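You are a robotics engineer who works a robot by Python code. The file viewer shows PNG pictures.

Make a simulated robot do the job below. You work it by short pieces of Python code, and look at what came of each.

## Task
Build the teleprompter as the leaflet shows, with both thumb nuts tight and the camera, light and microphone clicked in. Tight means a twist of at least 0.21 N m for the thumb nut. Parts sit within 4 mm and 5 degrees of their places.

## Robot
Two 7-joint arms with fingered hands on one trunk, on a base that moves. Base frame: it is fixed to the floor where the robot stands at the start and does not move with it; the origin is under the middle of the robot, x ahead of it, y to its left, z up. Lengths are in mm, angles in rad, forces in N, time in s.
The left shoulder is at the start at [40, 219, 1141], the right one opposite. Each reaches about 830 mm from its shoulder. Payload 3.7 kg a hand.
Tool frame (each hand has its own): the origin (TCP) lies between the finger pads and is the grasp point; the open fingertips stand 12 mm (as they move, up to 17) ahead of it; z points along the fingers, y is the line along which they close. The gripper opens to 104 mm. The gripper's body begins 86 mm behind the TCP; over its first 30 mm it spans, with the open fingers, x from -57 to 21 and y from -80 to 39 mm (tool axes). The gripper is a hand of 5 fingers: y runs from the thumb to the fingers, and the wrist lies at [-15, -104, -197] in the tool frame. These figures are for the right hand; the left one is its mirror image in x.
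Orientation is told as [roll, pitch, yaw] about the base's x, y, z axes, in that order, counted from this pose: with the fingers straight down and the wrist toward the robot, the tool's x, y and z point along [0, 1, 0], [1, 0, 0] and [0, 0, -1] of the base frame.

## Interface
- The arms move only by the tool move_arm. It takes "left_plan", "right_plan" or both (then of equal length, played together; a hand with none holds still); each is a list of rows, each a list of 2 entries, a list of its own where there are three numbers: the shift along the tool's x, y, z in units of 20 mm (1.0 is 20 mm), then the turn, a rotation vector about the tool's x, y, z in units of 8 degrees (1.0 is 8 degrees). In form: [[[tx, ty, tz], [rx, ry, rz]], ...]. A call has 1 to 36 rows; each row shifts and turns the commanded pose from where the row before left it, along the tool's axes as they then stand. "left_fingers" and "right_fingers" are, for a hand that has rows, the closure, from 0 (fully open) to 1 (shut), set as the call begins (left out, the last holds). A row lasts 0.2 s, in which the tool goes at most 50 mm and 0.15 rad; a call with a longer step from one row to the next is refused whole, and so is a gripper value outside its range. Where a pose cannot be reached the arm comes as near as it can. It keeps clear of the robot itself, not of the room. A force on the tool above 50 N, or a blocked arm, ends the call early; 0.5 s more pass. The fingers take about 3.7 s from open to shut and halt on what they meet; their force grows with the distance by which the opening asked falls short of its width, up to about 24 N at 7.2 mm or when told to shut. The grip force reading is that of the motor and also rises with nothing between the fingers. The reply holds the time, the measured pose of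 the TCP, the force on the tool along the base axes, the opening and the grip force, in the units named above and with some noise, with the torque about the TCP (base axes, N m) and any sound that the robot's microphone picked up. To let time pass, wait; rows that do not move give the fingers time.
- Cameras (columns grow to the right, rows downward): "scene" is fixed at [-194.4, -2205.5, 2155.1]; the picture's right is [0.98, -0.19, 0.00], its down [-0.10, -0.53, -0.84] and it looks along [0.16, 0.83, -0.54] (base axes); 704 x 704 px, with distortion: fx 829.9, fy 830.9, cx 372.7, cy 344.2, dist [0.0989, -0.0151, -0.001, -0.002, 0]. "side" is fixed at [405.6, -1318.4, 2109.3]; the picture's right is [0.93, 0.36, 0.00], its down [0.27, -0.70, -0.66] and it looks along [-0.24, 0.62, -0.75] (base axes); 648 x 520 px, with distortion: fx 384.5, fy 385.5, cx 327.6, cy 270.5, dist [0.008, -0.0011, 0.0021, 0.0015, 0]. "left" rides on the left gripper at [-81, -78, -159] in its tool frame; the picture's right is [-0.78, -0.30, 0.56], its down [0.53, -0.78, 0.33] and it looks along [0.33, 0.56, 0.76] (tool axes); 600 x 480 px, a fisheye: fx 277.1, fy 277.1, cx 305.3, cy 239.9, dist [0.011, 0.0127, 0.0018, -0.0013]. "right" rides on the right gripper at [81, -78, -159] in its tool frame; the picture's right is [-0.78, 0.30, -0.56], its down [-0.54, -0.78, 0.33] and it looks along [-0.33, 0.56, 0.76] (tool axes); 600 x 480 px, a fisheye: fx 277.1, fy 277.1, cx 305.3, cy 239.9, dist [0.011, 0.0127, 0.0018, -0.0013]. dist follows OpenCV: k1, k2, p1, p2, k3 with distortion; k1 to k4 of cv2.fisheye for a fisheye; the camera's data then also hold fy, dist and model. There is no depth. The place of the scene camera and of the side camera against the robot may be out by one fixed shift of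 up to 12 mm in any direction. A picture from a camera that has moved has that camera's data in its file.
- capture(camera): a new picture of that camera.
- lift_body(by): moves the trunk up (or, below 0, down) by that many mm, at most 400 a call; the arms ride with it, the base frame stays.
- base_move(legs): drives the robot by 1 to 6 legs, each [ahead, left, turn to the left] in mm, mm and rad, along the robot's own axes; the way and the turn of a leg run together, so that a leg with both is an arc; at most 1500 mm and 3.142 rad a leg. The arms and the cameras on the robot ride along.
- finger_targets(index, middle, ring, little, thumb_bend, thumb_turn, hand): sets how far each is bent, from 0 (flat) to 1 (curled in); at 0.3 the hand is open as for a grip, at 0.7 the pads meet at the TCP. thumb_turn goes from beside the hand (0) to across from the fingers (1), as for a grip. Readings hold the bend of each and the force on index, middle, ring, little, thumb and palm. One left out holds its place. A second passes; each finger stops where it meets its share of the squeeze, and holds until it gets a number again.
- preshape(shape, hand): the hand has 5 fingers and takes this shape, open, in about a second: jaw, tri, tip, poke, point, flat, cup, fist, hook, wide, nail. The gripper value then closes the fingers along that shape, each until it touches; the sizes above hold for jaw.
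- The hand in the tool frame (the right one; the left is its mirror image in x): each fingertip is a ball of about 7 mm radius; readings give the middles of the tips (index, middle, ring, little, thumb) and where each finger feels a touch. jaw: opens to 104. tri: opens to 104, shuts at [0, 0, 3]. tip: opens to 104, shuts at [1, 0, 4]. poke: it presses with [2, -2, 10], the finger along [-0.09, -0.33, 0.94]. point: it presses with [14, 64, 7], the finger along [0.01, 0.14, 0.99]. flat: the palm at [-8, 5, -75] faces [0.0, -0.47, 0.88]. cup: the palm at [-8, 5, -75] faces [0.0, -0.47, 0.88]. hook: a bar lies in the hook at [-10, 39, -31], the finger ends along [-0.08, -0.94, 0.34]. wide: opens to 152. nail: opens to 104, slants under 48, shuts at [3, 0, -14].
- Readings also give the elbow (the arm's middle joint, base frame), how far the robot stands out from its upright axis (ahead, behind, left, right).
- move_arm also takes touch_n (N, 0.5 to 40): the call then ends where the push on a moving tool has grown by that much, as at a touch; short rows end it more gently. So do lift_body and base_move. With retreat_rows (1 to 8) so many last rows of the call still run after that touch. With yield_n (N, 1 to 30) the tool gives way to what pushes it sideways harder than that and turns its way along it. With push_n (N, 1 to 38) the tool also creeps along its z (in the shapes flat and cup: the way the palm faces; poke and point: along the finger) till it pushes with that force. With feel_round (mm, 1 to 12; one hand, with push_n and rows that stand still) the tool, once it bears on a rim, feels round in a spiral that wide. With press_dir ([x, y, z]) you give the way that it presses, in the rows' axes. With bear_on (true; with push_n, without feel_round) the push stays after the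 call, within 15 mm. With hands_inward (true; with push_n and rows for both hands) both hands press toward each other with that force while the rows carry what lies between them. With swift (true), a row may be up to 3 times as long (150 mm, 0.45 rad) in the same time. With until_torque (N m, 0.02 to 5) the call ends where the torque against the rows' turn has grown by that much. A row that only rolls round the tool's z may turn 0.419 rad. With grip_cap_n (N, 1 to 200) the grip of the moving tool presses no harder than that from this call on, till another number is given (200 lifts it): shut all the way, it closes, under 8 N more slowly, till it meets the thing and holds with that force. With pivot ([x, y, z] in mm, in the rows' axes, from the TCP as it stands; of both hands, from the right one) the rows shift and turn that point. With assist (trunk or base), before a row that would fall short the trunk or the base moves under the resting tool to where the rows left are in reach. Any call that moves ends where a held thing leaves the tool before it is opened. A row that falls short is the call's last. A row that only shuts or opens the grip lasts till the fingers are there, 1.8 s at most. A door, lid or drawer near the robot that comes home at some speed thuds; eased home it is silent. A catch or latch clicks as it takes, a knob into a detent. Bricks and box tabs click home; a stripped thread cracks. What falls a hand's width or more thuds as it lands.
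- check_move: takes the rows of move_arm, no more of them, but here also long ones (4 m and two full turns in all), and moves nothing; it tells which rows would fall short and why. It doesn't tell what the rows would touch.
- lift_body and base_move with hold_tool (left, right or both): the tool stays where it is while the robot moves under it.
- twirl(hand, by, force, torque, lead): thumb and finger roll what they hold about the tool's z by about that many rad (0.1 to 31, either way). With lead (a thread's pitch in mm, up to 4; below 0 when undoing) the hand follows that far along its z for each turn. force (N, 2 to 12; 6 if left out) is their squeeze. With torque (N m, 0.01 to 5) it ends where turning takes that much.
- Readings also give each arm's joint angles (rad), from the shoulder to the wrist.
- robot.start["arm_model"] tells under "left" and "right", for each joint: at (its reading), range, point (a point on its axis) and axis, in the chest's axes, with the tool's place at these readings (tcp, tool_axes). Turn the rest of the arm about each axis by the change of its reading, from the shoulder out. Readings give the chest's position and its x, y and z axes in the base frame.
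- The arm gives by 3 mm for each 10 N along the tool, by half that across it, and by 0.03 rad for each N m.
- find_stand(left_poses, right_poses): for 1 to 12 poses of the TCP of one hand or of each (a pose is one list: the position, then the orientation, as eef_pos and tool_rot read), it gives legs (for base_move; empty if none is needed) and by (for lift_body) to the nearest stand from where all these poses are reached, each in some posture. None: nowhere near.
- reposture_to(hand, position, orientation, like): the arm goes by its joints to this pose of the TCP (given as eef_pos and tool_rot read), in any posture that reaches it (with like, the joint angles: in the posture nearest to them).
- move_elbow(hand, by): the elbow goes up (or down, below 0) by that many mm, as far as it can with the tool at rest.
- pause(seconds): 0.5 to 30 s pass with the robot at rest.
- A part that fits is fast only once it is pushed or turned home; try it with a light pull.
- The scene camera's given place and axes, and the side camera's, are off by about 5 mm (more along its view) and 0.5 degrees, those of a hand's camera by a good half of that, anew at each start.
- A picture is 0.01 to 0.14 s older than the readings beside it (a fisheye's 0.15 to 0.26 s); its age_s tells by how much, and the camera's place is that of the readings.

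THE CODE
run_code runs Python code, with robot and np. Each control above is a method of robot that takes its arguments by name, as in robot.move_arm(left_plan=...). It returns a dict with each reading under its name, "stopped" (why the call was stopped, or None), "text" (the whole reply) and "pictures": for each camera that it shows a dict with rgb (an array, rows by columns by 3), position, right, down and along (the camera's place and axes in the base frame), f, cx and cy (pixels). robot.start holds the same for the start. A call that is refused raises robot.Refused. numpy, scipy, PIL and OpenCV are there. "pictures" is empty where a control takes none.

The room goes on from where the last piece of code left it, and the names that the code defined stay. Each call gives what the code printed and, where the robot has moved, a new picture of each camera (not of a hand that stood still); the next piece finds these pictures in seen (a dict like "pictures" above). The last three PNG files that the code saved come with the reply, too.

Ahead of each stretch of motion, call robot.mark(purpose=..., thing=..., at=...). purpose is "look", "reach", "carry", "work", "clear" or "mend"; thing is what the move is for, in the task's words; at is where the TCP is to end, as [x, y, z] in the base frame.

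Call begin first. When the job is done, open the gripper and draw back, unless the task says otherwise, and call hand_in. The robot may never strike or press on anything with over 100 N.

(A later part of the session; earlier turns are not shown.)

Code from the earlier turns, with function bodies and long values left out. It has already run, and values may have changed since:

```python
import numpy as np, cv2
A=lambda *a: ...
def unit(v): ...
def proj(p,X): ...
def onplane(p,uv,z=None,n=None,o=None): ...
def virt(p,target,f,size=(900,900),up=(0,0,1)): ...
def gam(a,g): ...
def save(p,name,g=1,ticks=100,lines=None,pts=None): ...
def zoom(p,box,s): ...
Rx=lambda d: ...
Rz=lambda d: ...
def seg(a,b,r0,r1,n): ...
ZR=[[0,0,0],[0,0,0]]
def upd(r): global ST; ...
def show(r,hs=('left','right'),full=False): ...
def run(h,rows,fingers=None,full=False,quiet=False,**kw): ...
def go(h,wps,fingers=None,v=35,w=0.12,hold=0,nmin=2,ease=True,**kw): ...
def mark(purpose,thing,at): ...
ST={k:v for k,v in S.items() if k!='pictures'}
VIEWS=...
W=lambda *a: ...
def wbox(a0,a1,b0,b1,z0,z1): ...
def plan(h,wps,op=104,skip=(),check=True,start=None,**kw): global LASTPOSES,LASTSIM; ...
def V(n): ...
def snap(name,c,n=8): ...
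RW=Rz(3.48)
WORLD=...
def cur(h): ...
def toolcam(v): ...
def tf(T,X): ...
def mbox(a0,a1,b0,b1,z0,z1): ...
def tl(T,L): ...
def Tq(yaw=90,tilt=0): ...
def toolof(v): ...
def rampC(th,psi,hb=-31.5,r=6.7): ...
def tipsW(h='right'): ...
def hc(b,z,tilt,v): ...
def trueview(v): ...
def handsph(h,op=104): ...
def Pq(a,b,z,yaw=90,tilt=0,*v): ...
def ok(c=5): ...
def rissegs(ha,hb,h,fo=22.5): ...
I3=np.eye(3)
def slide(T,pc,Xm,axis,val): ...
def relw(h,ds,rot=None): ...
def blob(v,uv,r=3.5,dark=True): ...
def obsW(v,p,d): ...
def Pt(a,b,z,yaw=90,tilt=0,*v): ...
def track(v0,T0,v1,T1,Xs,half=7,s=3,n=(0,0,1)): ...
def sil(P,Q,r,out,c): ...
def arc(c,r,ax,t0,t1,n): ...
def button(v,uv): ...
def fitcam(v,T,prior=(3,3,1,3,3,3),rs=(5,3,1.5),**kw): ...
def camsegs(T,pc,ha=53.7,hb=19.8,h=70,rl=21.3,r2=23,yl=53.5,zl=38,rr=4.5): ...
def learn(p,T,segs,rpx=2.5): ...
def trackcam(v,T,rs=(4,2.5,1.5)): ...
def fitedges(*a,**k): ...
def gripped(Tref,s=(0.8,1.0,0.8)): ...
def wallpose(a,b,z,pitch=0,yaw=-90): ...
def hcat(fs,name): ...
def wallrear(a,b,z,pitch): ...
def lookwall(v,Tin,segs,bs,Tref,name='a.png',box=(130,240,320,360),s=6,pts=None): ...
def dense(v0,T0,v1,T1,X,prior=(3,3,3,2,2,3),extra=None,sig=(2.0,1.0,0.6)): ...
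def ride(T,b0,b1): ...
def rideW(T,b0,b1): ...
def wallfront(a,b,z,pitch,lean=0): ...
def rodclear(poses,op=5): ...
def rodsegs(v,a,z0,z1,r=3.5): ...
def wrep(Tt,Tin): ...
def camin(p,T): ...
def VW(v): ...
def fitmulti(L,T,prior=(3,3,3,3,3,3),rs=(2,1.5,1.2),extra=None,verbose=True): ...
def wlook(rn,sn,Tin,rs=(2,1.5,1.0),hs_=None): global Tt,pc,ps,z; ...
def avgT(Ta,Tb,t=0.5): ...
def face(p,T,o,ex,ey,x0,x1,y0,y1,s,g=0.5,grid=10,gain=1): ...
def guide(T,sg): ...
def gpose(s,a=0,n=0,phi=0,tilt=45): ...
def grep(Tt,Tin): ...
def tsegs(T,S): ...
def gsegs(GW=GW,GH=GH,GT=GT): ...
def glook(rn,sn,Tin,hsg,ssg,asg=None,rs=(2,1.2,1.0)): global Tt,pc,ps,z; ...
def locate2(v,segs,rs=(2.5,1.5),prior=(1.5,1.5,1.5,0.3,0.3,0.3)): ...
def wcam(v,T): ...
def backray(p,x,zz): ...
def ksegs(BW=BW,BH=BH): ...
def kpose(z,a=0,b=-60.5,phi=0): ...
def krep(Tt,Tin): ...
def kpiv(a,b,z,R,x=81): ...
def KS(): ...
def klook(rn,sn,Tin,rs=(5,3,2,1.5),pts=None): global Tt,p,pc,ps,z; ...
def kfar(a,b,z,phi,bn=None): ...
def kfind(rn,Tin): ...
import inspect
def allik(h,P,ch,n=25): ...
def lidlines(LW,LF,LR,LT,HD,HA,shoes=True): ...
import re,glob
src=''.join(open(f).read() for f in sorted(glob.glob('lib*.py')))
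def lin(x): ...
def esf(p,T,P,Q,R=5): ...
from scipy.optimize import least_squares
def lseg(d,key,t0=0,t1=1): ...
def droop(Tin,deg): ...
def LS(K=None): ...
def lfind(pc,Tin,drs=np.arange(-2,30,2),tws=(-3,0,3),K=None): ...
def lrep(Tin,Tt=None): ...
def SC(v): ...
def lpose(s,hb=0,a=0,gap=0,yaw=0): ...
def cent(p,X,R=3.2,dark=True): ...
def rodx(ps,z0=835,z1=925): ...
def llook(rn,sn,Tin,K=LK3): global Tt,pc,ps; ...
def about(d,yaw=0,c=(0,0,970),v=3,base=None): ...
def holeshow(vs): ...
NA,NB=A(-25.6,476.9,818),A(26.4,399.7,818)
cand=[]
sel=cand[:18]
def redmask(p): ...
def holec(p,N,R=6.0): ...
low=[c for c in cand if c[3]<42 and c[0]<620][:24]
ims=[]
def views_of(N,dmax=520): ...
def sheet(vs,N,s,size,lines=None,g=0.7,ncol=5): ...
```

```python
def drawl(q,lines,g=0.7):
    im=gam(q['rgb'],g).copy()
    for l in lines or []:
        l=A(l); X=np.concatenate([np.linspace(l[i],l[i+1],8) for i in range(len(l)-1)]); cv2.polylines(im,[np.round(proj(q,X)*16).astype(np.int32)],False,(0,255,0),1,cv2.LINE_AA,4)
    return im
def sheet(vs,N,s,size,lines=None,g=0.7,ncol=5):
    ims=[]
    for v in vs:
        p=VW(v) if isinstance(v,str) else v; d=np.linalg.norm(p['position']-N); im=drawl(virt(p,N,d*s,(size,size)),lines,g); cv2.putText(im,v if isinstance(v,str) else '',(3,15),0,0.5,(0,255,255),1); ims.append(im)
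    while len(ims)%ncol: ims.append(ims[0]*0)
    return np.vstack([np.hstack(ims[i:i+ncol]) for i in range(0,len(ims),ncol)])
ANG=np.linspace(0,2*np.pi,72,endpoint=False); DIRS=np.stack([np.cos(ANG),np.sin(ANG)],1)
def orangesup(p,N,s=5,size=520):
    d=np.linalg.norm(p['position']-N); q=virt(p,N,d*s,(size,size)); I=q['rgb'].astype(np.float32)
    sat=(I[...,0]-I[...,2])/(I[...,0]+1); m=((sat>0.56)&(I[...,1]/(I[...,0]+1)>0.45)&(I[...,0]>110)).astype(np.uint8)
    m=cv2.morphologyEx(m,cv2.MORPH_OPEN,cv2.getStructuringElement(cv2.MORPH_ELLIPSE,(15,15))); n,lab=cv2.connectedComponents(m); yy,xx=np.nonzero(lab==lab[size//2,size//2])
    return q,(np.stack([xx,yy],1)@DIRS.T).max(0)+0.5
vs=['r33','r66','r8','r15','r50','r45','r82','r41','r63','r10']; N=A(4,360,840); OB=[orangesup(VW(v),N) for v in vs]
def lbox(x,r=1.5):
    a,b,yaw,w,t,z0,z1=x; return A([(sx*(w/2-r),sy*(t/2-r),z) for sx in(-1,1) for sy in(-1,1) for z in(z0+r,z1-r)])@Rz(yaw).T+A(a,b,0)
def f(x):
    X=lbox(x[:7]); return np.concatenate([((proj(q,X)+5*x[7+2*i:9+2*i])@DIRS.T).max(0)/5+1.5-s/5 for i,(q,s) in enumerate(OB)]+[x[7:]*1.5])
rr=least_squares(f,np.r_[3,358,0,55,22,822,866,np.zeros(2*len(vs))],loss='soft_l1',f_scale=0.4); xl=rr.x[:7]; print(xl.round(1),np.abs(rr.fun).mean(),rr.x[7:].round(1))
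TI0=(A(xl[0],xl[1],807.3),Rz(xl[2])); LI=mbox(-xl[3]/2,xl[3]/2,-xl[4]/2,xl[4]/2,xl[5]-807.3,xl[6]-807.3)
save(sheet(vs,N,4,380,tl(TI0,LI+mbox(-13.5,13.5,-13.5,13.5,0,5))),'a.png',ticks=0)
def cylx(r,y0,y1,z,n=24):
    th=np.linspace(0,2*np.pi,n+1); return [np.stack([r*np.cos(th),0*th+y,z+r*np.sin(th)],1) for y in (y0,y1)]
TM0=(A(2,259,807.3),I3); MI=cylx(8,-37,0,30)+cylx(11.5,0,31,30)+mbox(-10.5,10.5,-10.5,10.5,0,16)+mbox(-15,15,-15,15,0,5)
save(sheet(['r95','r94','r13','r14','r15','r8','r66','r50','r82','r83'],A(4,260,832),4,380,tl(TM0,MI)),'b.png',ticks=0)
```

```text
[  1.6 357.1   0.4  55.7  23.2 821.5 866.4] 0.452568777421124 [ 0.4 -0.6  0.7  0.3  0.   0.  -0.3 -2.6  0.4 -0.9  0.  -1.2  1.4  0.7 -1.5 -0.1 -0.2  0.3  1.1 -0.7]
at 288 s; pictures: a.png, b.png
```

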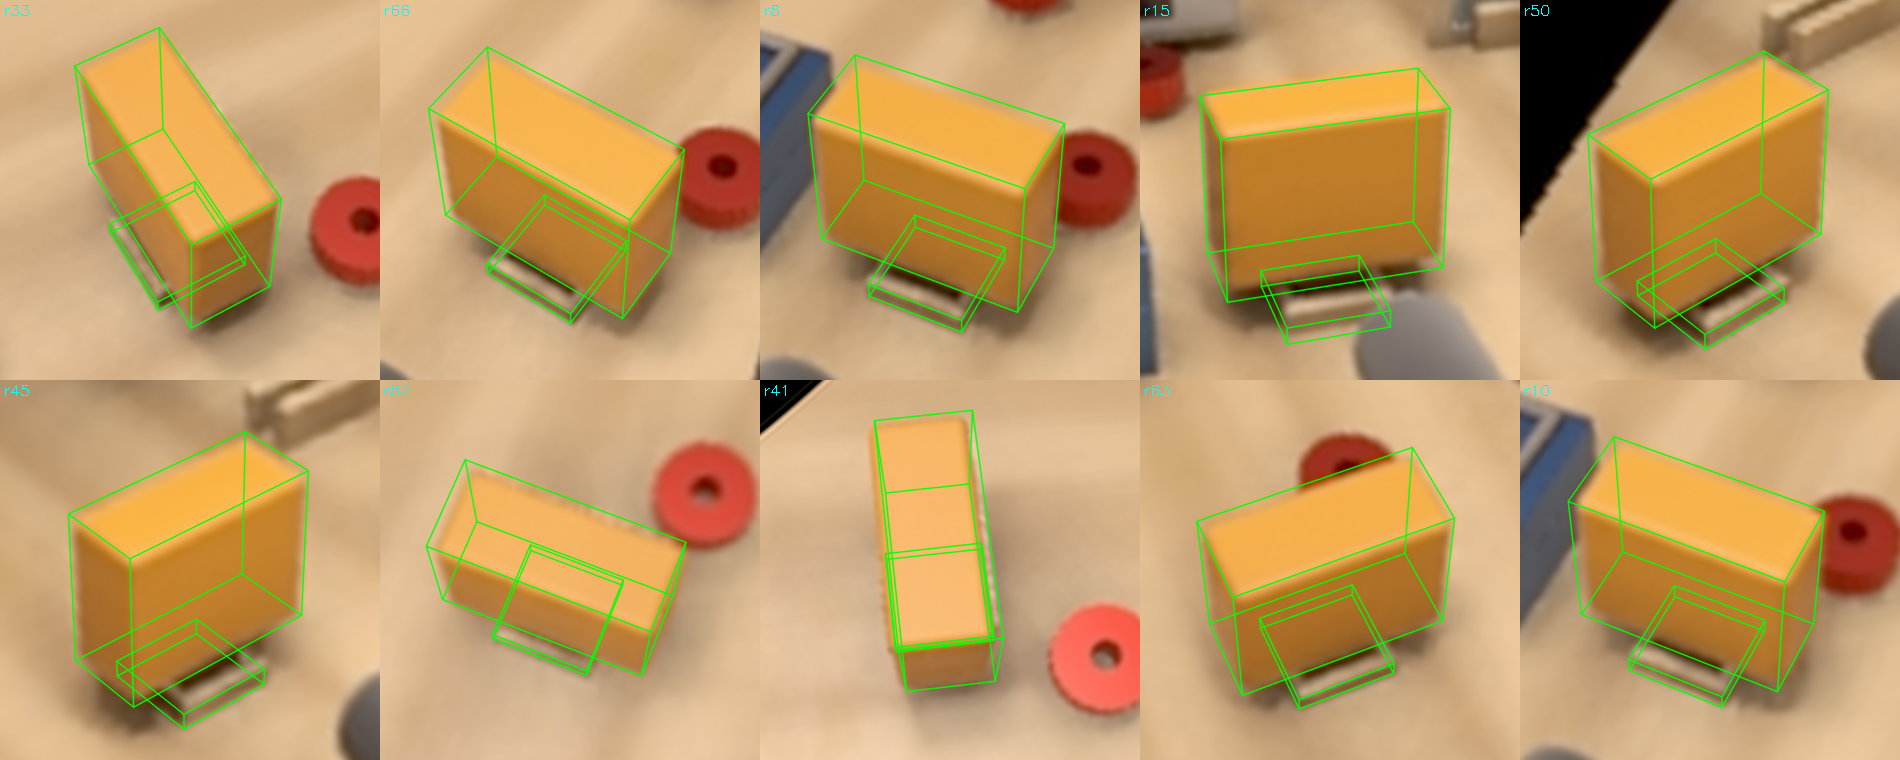

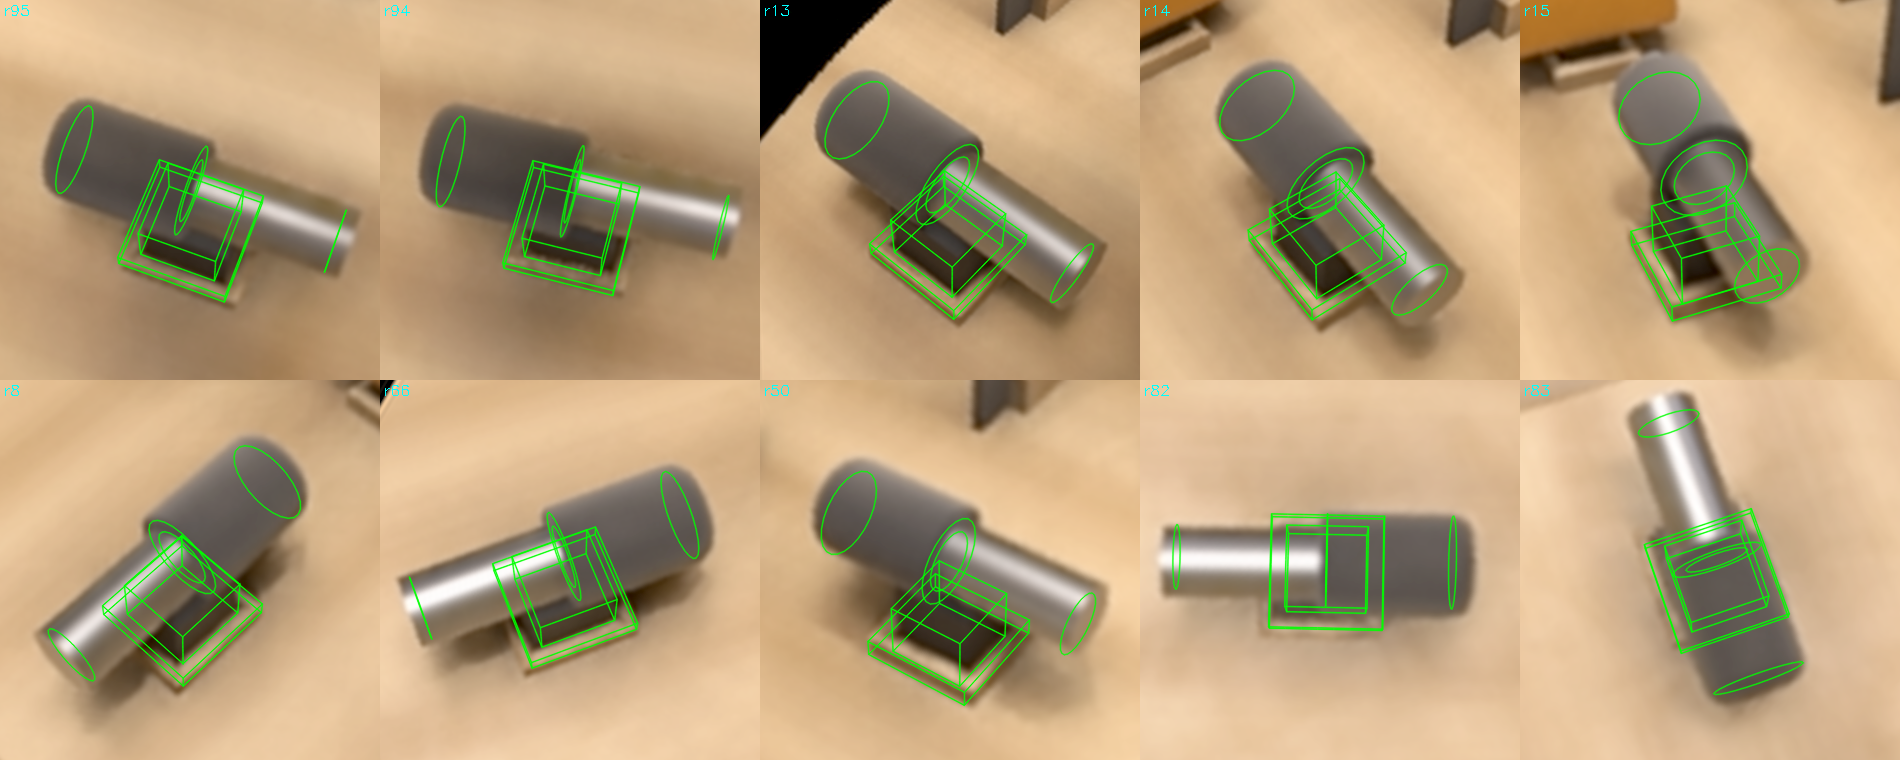

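```python
WORLD['light']=wbox(-26,29.3,346,369.7,807,866.3); WORLD['mic']=wbox(-11.5,15.5,218,295,807,851)
pc=toolcam('r84'); print(VIEWS['r84']['tips'])
for nm,u,x0 in (('ring disc',(100+1097/4,130+522/4),-17),('index DIP',(100+850/4,130+400/4),14.5),('index PIP',(100+938/4,130+318/4),16),('thumb IP',(100+765/4,130+825/4),9)):
    print(nm,onplane(pc,A(u),n=A(1,0,0),o=A(x0,0,0)).round(1))
save(zoom(pc,(270,170,440,380),6),'a.png',0.45)
Th_=toolof('r81'); 
ims=[]
for v,rv in (('s37','r81'),('s39','r87'),('s47','r95')):
    T_=toolof(rv); print(T_[0].round(0)); ims.append(gam(virt(VW(v),tf(T_,(0,0,-40)),11000,(600,700))['rgb'],0.5))
save(np.hstack(ims),'b.png',ticks=0)
```

```text
[[  7.4  30.2   3.3]
 [ -8.2  30.4   4.7]
 [-24.8  -7.1 -55.3]
 [-36.8  -8.6 -61.7]
 [  0.  -31.    2.7]]
ring disc [-17.   19.6 -44.2]
index DIP [14.5 39.6 -7.9]
index PIP [ 16.   44.9 -32.9]
thumb IP [  9.  -40.5 -18.9]
[  13.  -20. 1034.]
[  69.  340. 1068.]
[ -9.  97. 973.]
at 288 s; pictures: a.png, b.png
```

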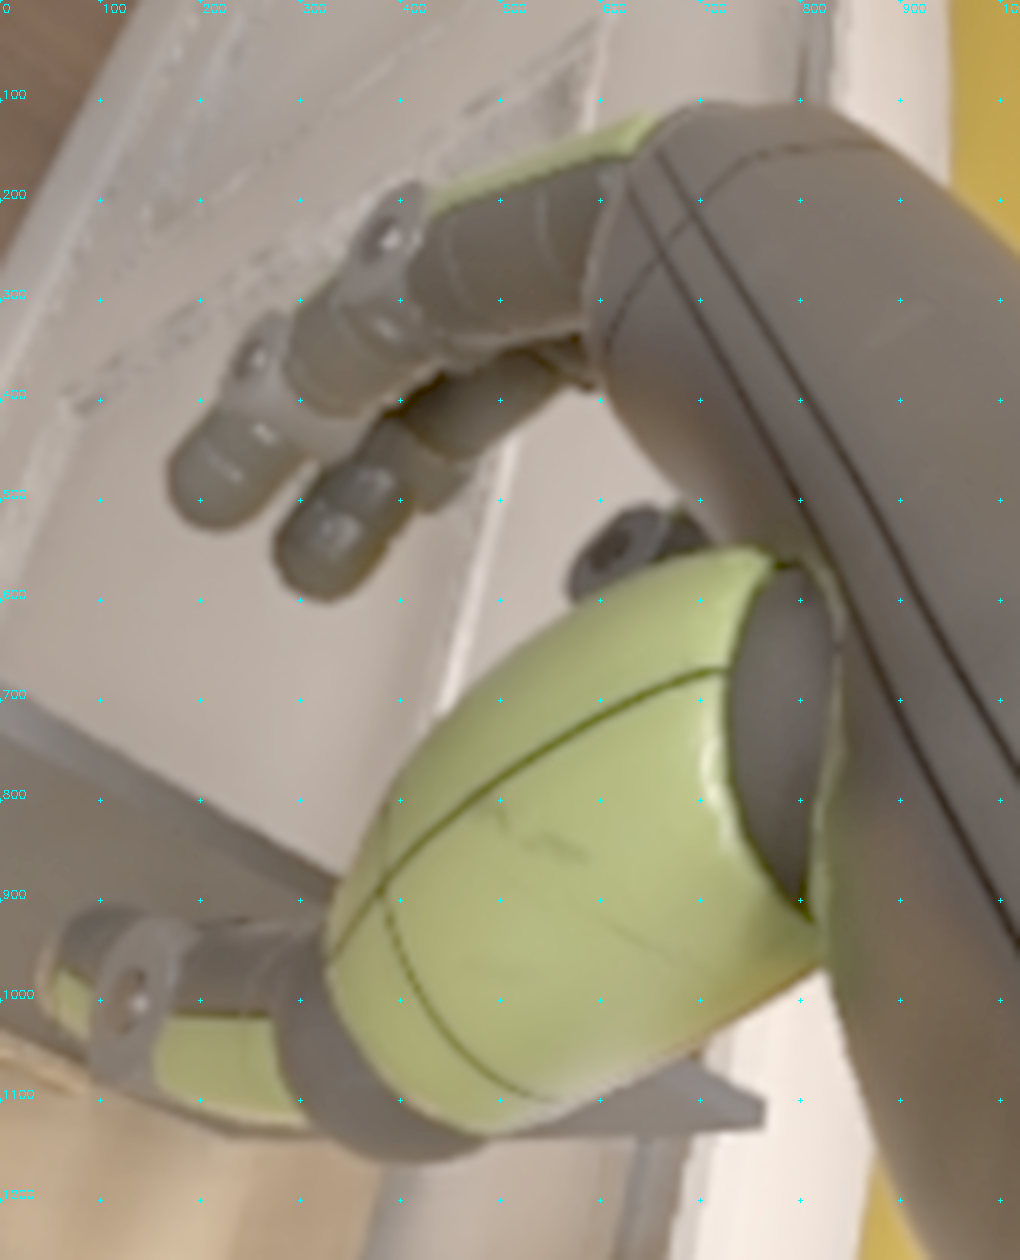

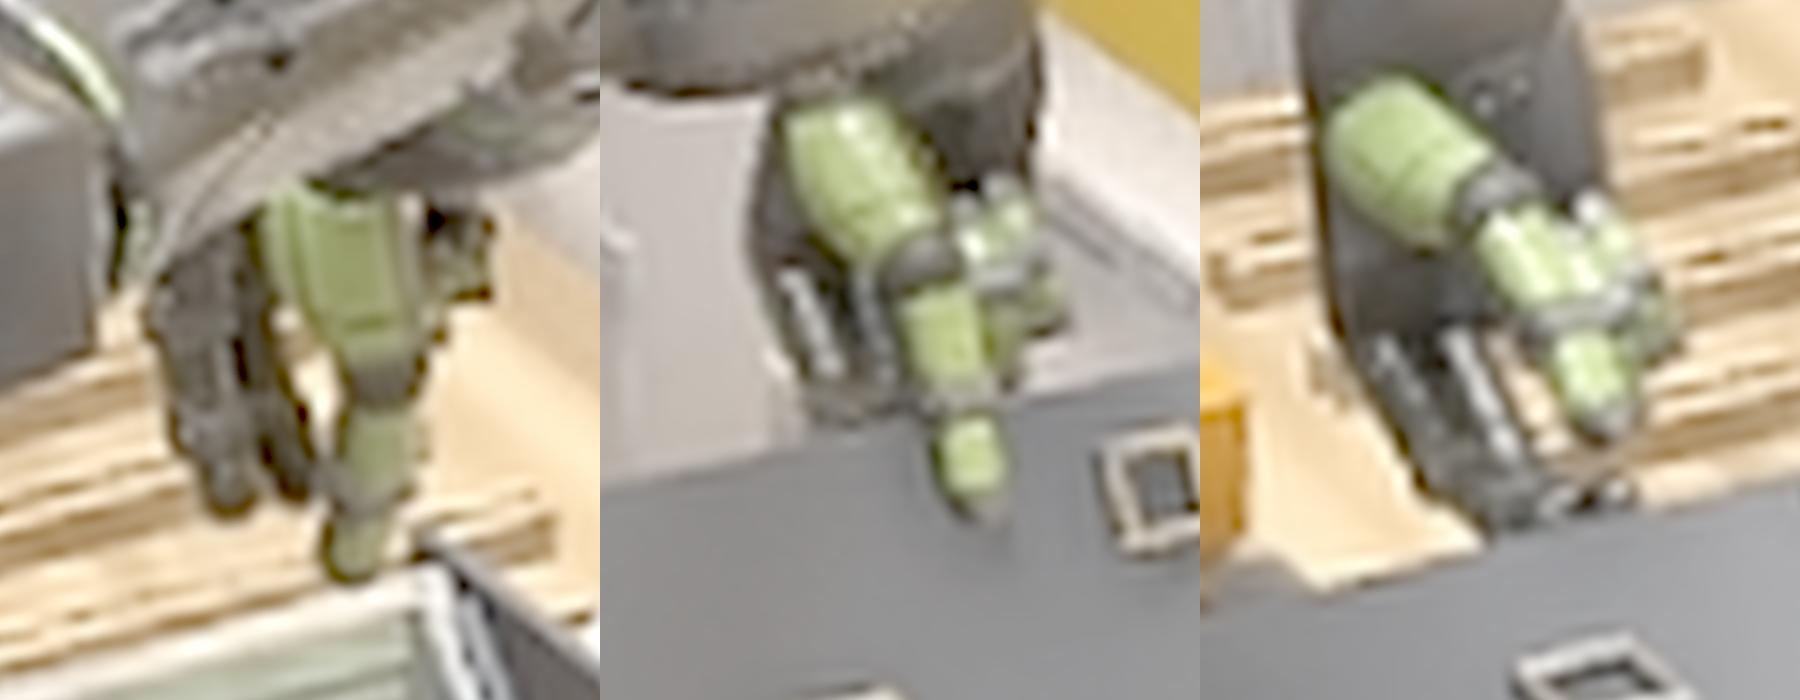

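```python
def handsph(h,op=104):
    t=op/104; L=[]; shape=SHAPE or ST[h+'_shape']
    for i,(x,dz) in enumerate([(8,0),(-10,0),(-27,-4),(-41,-14)]):
        curled=(shape=='tri' and i>=2) or (shape in('tip','nail') and i>=1)
        tip=A(x,7+52*t,4+dz); mid=A(x,(28+22*min(1,2*t)) if i==0 else 34+31*min(1,1.5*t),-32+dz); kn=A(x,26,-72+dz/2)
        if curled:
            tip=A(x,-7,-53+dz/2); dip=A(x,-4,-38+dz); mid=A(x,20,-38+dz); L+=[seg(tip,dip,7.2,8,3),seg(dip,mid,8,9.5,4),seg(mid,kn,9.5,13,4)]
        else: L+=[seg(tip,mid,7.2,9.5,6),seg(mid,kn,9.5,13,4)]
    tip=A(0,-8-52*t,3); mid=A(0,-34-28*t,-40); kn=A(0,-42,-100)
    L+=[seg(tip,mid,7.2,12,6),seg(mid,kn,13,20,4)]
    for x in (-36,0): L+=[seg((x,10,-90),(x,-48,-128),22,25,4)]
    L+=[seg((-15,-62,-142),(-15,-104,-197),40,48,3),seg((81,-78,-159),(20,-78,-159),22,15,3)]
    Sx=np.vstack(L)
    if h=='left': Sx[:,0]*=-1
    return Sx
SHAPE='tip'; CO=(np.zeros(3),I3)
NA,NB=A(-25.6,476.4,822.5),A(26.2,399.3,822.6)
for yaw in (120,130,140,150,160):
    rows=plan('right',[Pq(-5,160,985,92,60,25),Pq(22,360,930,yaw-8,5,35),Pq(26,399,885,yaw,0,25),Pq(26,399,822.5,yaw,0,15)],op=42,skip=('lid','mat','table','gl','wallN','wallF'))
SHAPE=None
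rows=plan('right',[(cur('right')[0]+RW@A(0,18,2),cur('right')[1],10),Pq(-5,165,985,93,58,25)],op=15,skip=('lid','gl'))
```

```text
right rows 20 clear (4.7, 'light', 44, 16) ikerr 0.0 margin 0.29 q [ 0.99  0.67 -1.33  1.3   1.84 -1.21 -1.48]
check: every row is in reach
right rows 21 clear (9.7, 'light', 43, 16) ikerr 0.0 margin 0.29 q [ 1.02  0.61 -1.34  1.22  1.85 -1.32 -1.64]
check: every row is in reach
right rows 21 clear (14.5, 'light', 43, 16) ikerr 0.0 margin 0.29 q [ 1.06  0.56 -1.39  1.14  1.87 -1.42 -1.8 ]
check: every row is in reach
right rows 22 clear (19.2, 'light', 43, 17) ikerr 0.0 margin 0.29 q [ 1.1   0.5  -1.43  1.07  1.87 -1.51 -1.95]
check: every row is in reach
right rows 23 clear (23.6, 'light', 43, 18) ikerr 0.0 margin 0.29 q [ 1.14  0.44 -1.49  1.    1.87 -1.58 -2.1 ]
check: every row is in reach
right rows 7 clear (77.0, 'wallN', 0, 0) ikerr 0.0 margin 0.25 q [ 1.65  1.03 -1.86  1.9   1.39 -1.68 -0.53]
check: every row is in reach
at 288 s; pictures: scene, side
```

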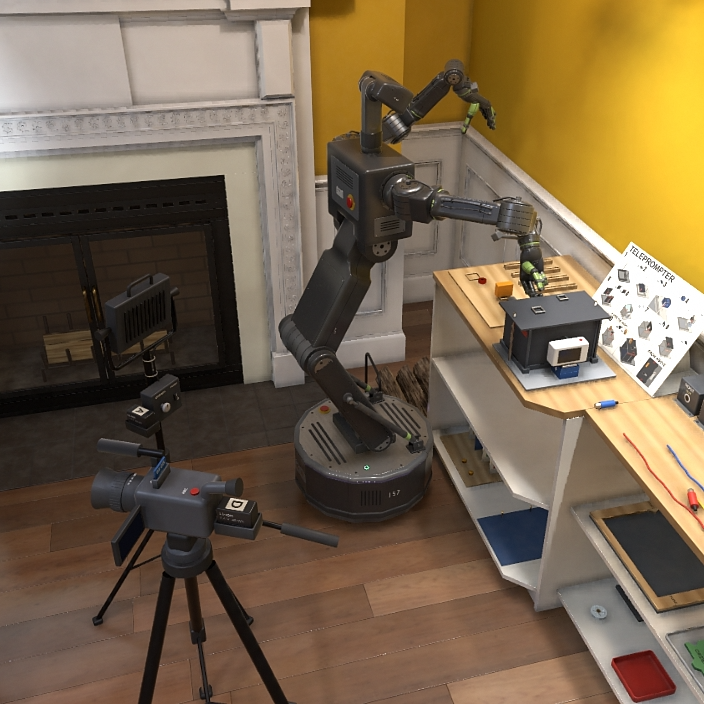

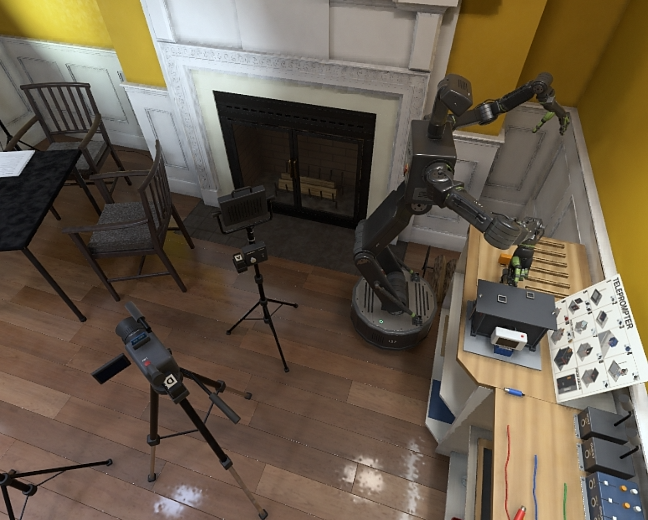

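```python
mark('clear','lid',W(-5,165,985))
r=run('right',rows,None,quiet=True)
mark('reach','thumb nut',W(26.2,399.3,822.5))
r=upd(robot.preshape(shape='tip',hand='right')); print(r['right_fingertips'],r['right_opening'])
snap('r96','right')
rows=plan('right',[Pq(22,360,935,137,5,35),Pq(26,399,890,145,0,25),Pq(26.2,399.3,862,145,0,15)],op=60,skip=('mat','table'))
if ok(8):
    r=run('right',rows+[ZR,ZR],0.58); print(r['right_fingertips'])
    snap('r97','right'); p=VW('r97')
    NUT=[A(c) for c in (np.c_[14.3*np.cos(ANG),14.3*np.sin(ANG),0*ANG][list(range(0,72,2))+[0]],np.c_[4.1*np.cos(ANG),4.1*np.sin(ANG),0*ANG][list(range(0,72,4))+[0]],np.c_[14.3*np.cos(ANG),14.3*np.sin(ANG),0*ANG-12][list(range(0,72,2))+[0]])]
    save(zoom(p,(160,170,420,400),5),'a.png',0.6,lines=tl((NB,I3),NUT)+tl(TI0,LI))
    save(zoom(VW('r96'),(90,130,420,440),4),'b.png',0.45)
```

```text
[[1.2, 57.0, 2.4], [-9.2, -5.0, -42.4], [-24.3, -7.3, -55.3], [-35.5, -7.7, -61.7], [-0.7, -58.6, 1.1]] 102.2
right rows 17 clear (21.9, 'light', 43, 15) ikerr 0.0 margin 0.38 q [ 1.16  0.57 -1.43  1.2   1.92 -1.49 -1.81]
check: every row is in reach
t 295.6 stopped: None
  right pos [742.1 123.4 862.3] rot [0.001 0.003 2.593] F [ 0.  -0.6  0.2] T [-0.01  0.01 -0.01] open 43.9 grip 0.1 ff [0.1 0.  0.  0.1 0.  0. ]
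     q [ 1.304  0.59  -1.696  1.222  2.101 -1.365 -1.854] margin 0.64 chest [ 267.1  166.3 1234.9]
  > left_mean force: [-0.1, 0.17, 0.23]
  > right_mean force: [-0.26, 0.2, 0.12]
  > right joints allow a turn about the tool's z of: [1.222, -1.571]
[[0.5, 28.9, 3.6], [-8.9, -4.2, -46.3], [-24.3, -7.3, -55.3], [-35.5, -7.7, -61.7], [0.5, -29.0, 3.3]]
at 296 s; pictures: scene, right, side, a.png, b.png
```

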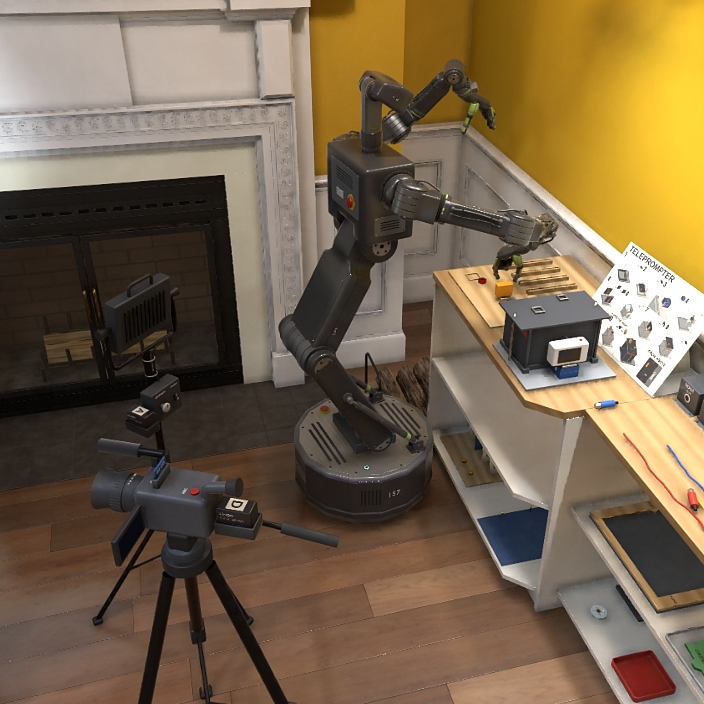

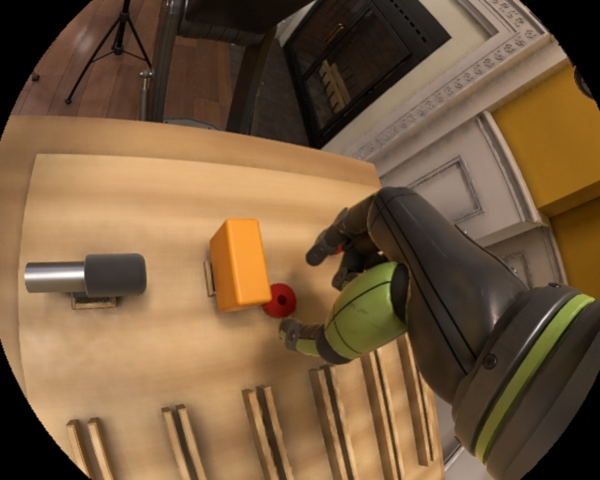

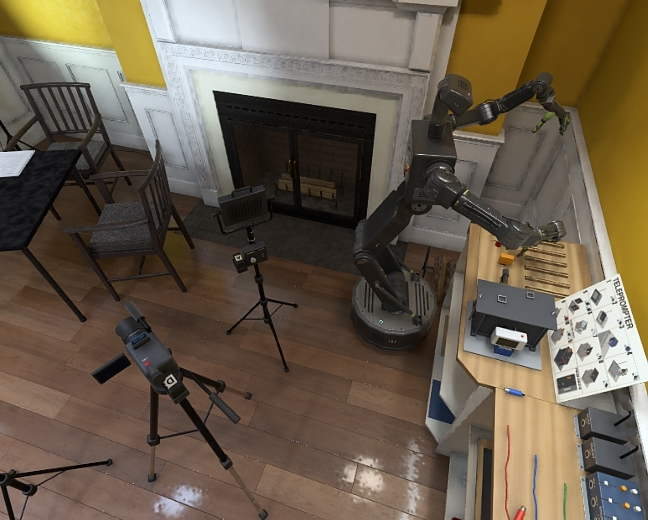

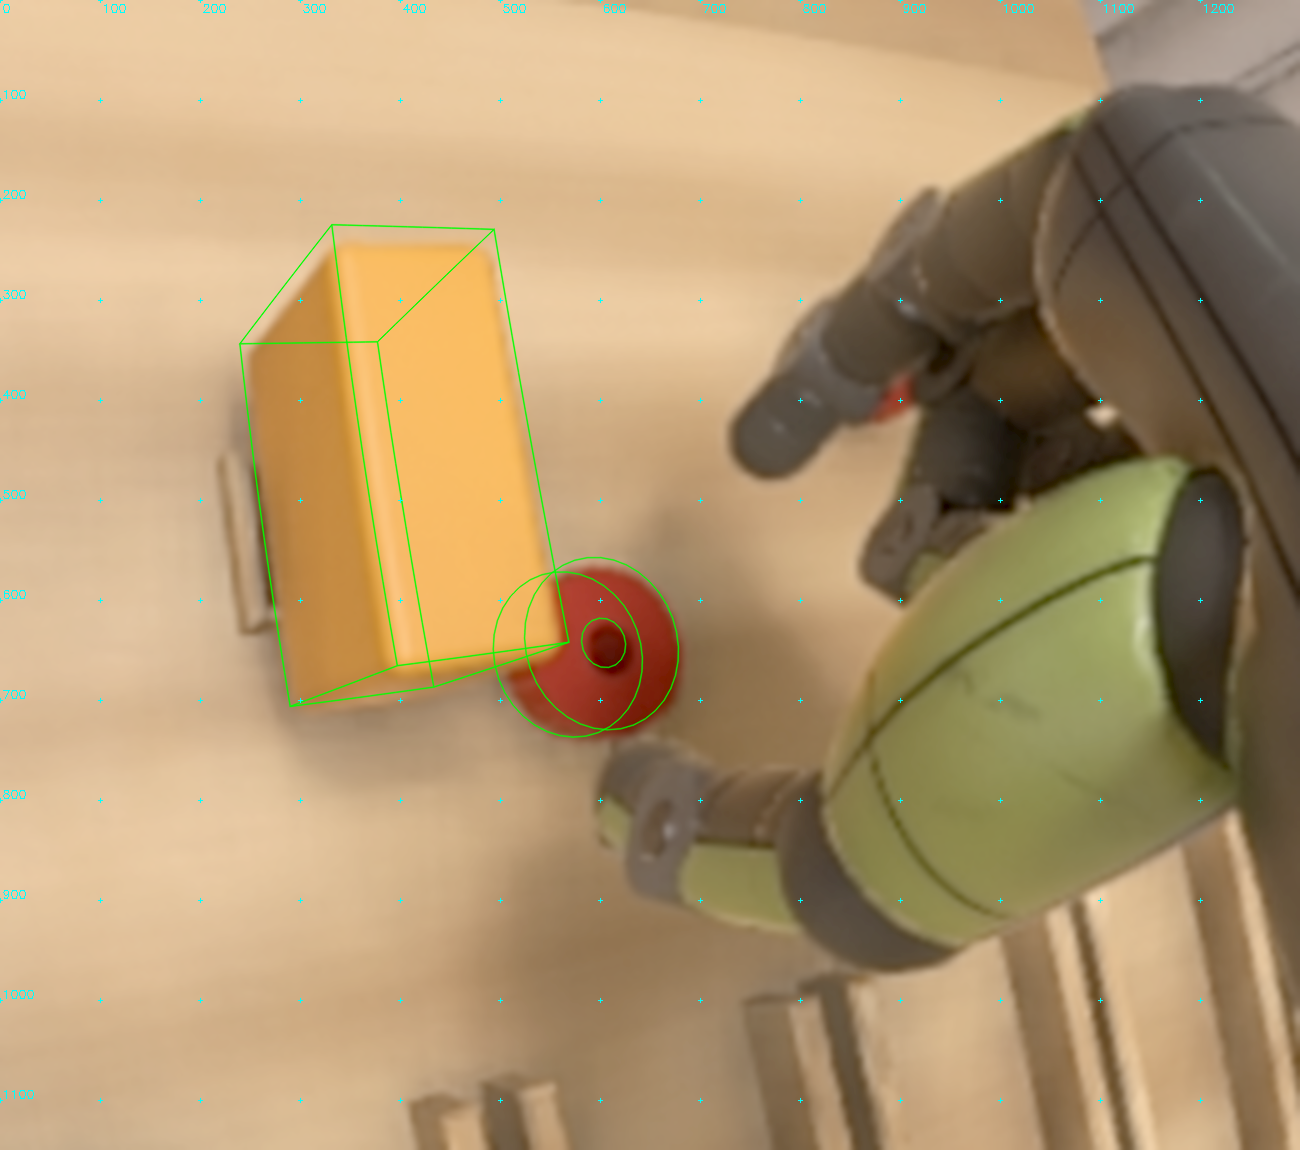

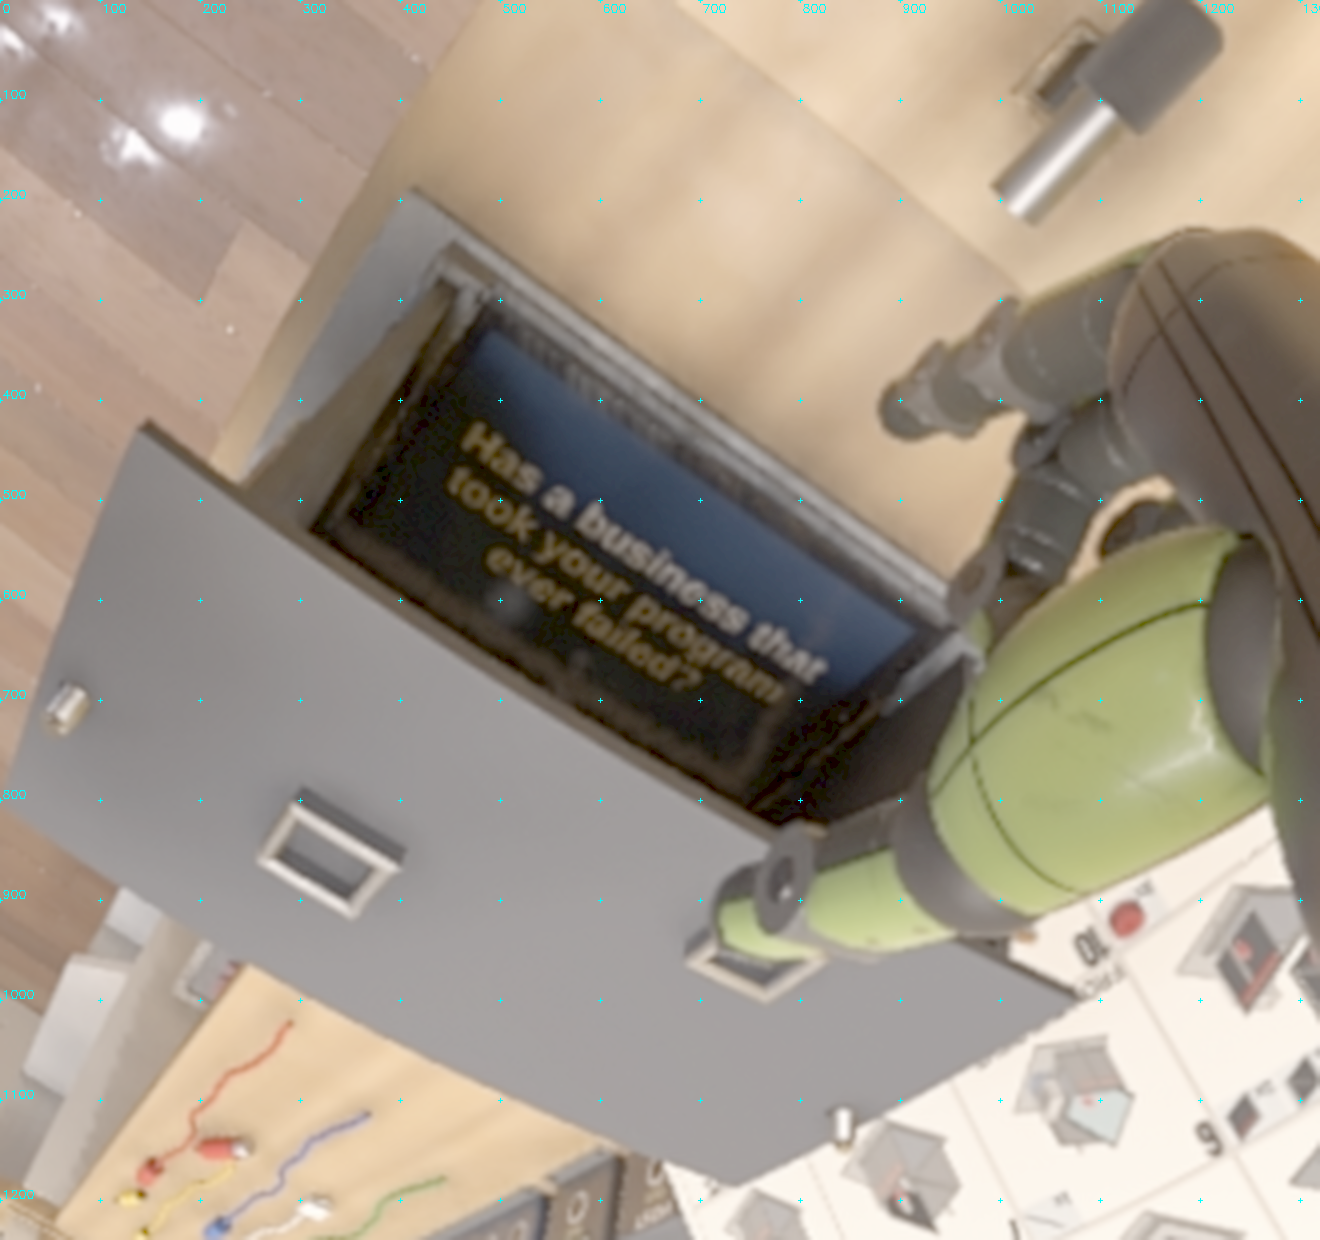

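```python
u=cent(p,A(27,399.8,822.6),R=7.2); X=onplane(p,u,822.6); print(X)
tc=X-Tq(145,0)@A(0.6,-0.5,0)
rows=plan('right',[Pq(tc[0],tc[1],838,145,0,12),Pq(tc[0],tc[1],822.0,145,0,8)],op=40,skip=('mat','table'))
r=run('right',rows,0.64,touch_n=4,quiet=True)
if r['stopped'] is None:
    r=run('right',[ZR]*5,1.0,grip_cap_n=8); print(r['right_fingertips'])
    snap('r98','right'); save(zoom(VW('r98'),(240,210,380,350),8),'a.png',0.6,lines=tl((X,I3),NUT))
else: show(r)
```

```text
[ 28.317 400.798 822.6  ]
right rows 7 clear (17.6, 'light', 43, 0) ikerr 0.0 margin 0.57 q [ 1.11  0.52 -1.46  1.08  1.91 -1.44 -1.89]
check: every row is in reach
t 300.2 stopped: None
  right pos [743.6 127.6 822.4] rot [-0.001 -0.003  2.593] F [-0.6  0.2 -0.5] T [-0.03  0.    0.01] open 23.1 grip 7.5 ff [7.1 0.  0.  0.1 7.1 0. ]
     q [ 1.222  0.531 -1.684  1.105  2.08  -1.34  -1.927] margin 0.67 chest [ 267.2  166.4 1234.9]
  > left_mean force: [0.12, -0.15, -0.08]
  > right_mean force: [0.03, 0.02, 0.26]
  > right_touch: [[-0.3, 13.0, 4.3], -, -, -, [1.2, -15.3, 2.2]]
  > right joints allow a turn about the tool's z of: [1.222, -1.396]
[[0.0, 18.7, 4.2], [-8.5, -3.7, -57.4], [-25.1, -6.0, -65.8], [-36.5, -6.9, -69.8], [0.2, -19.4, 3.6]]
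at 300 s; pictures: scene, right, side, a.png
```

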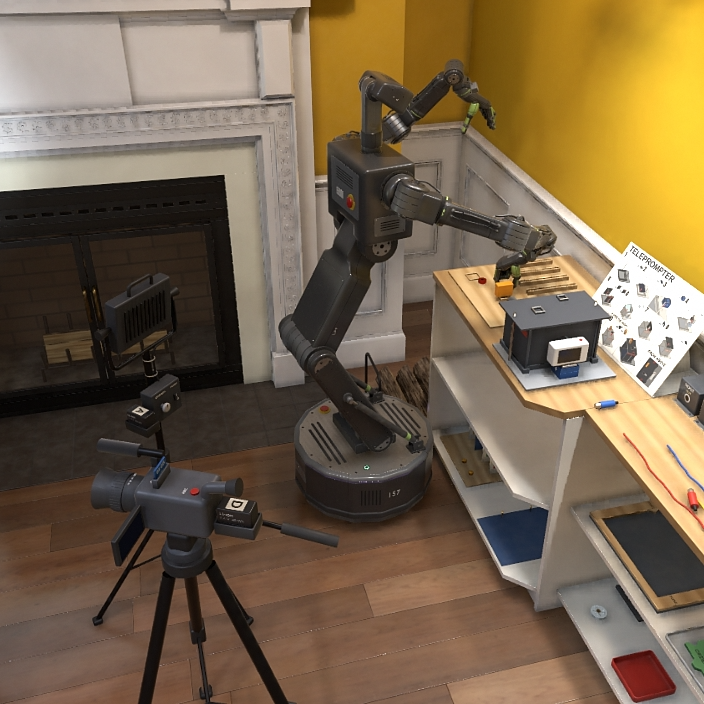

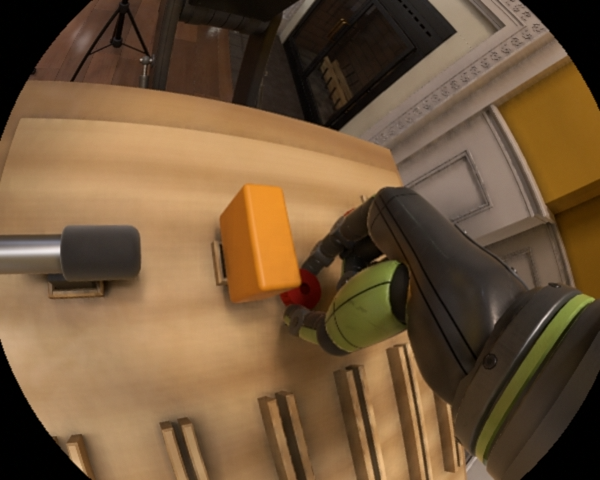

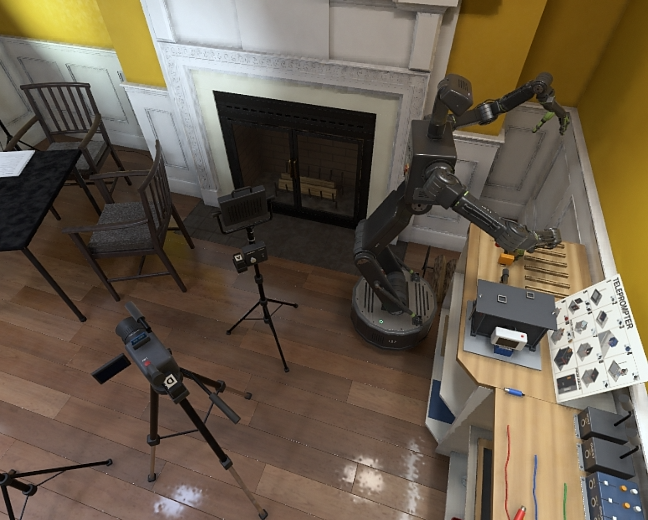

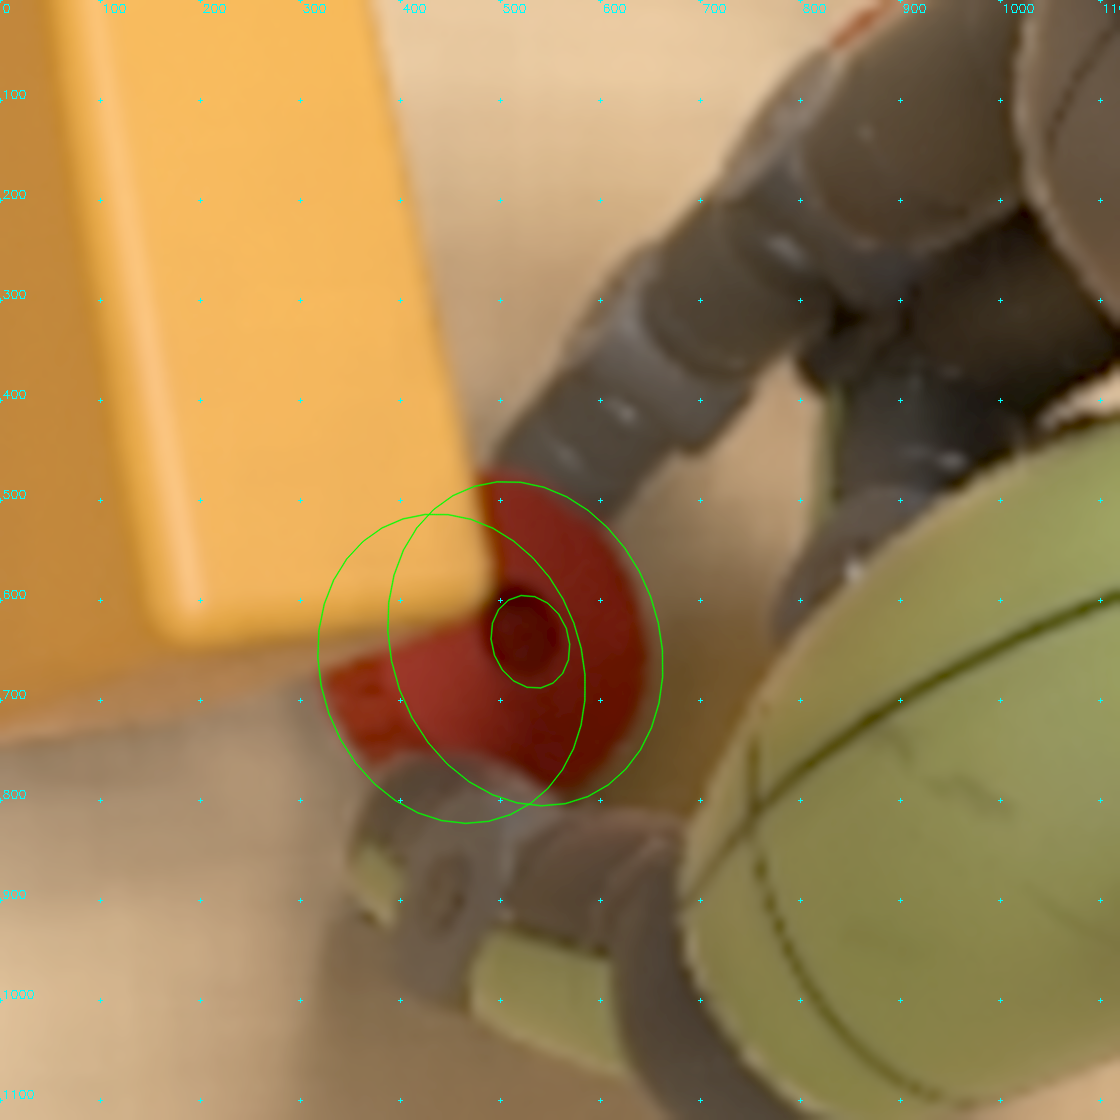

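```python
mark('carry','thumb nut',W(127.4,0,985))
r=go('right',relw('right',[(0,0,18,6),(2,2,70,18)]),hold=2,touch_n=6)
snap('r99','right'); pc=toolcam('r99'); print(r['right_fingertips'])
TN=(A(2.2,-0.3,-0.6),Rx(180))
save(np.hstack([gam(zoom(pc,(270,255,335,320),12)['rgb'],0.6),drawl(zoom(pc,(270,255,335,320),12),tl(TN,NUT),0.6)]),'a.png',ticks=0)
```

```text
t 303.8 stopped: None
  right pos [746.3 132.  892.3] rot [-0.001 -0.003  2.593] F [ 0.   0.4 -0.3] T [0.01 0.   0.05] open 23.1 grip 8.8 ff [7.1 0.  0.  0.  7.2 0. ]
     q [ 1.342  0.593 -1.665  1.243  2.114 -1.407 -1.812] margin 0.6 chest [ 267.2  166.4 1234.8]
  > left_mean force: [0.04, 0.05, -0.02]
  > right_mean force: [-0.14, 0.01, -0.67]
  > right_touch: [[0.0, 13.5, 3.1], -, -, -, [0.7, -14.8, 3.0]]
  > right joints allow a turn about the tool's z of: [1.222, -1.571]
[[0.0, 18.7, 4.2], [-9.3, -2.6, -57.9], [-25.0, -4.1, -65.6], [-37.3, -5.4, -70.8], [0.2, -19.4, 3.6]]
at 304 s; pictures: scene, right, side, a.png
```

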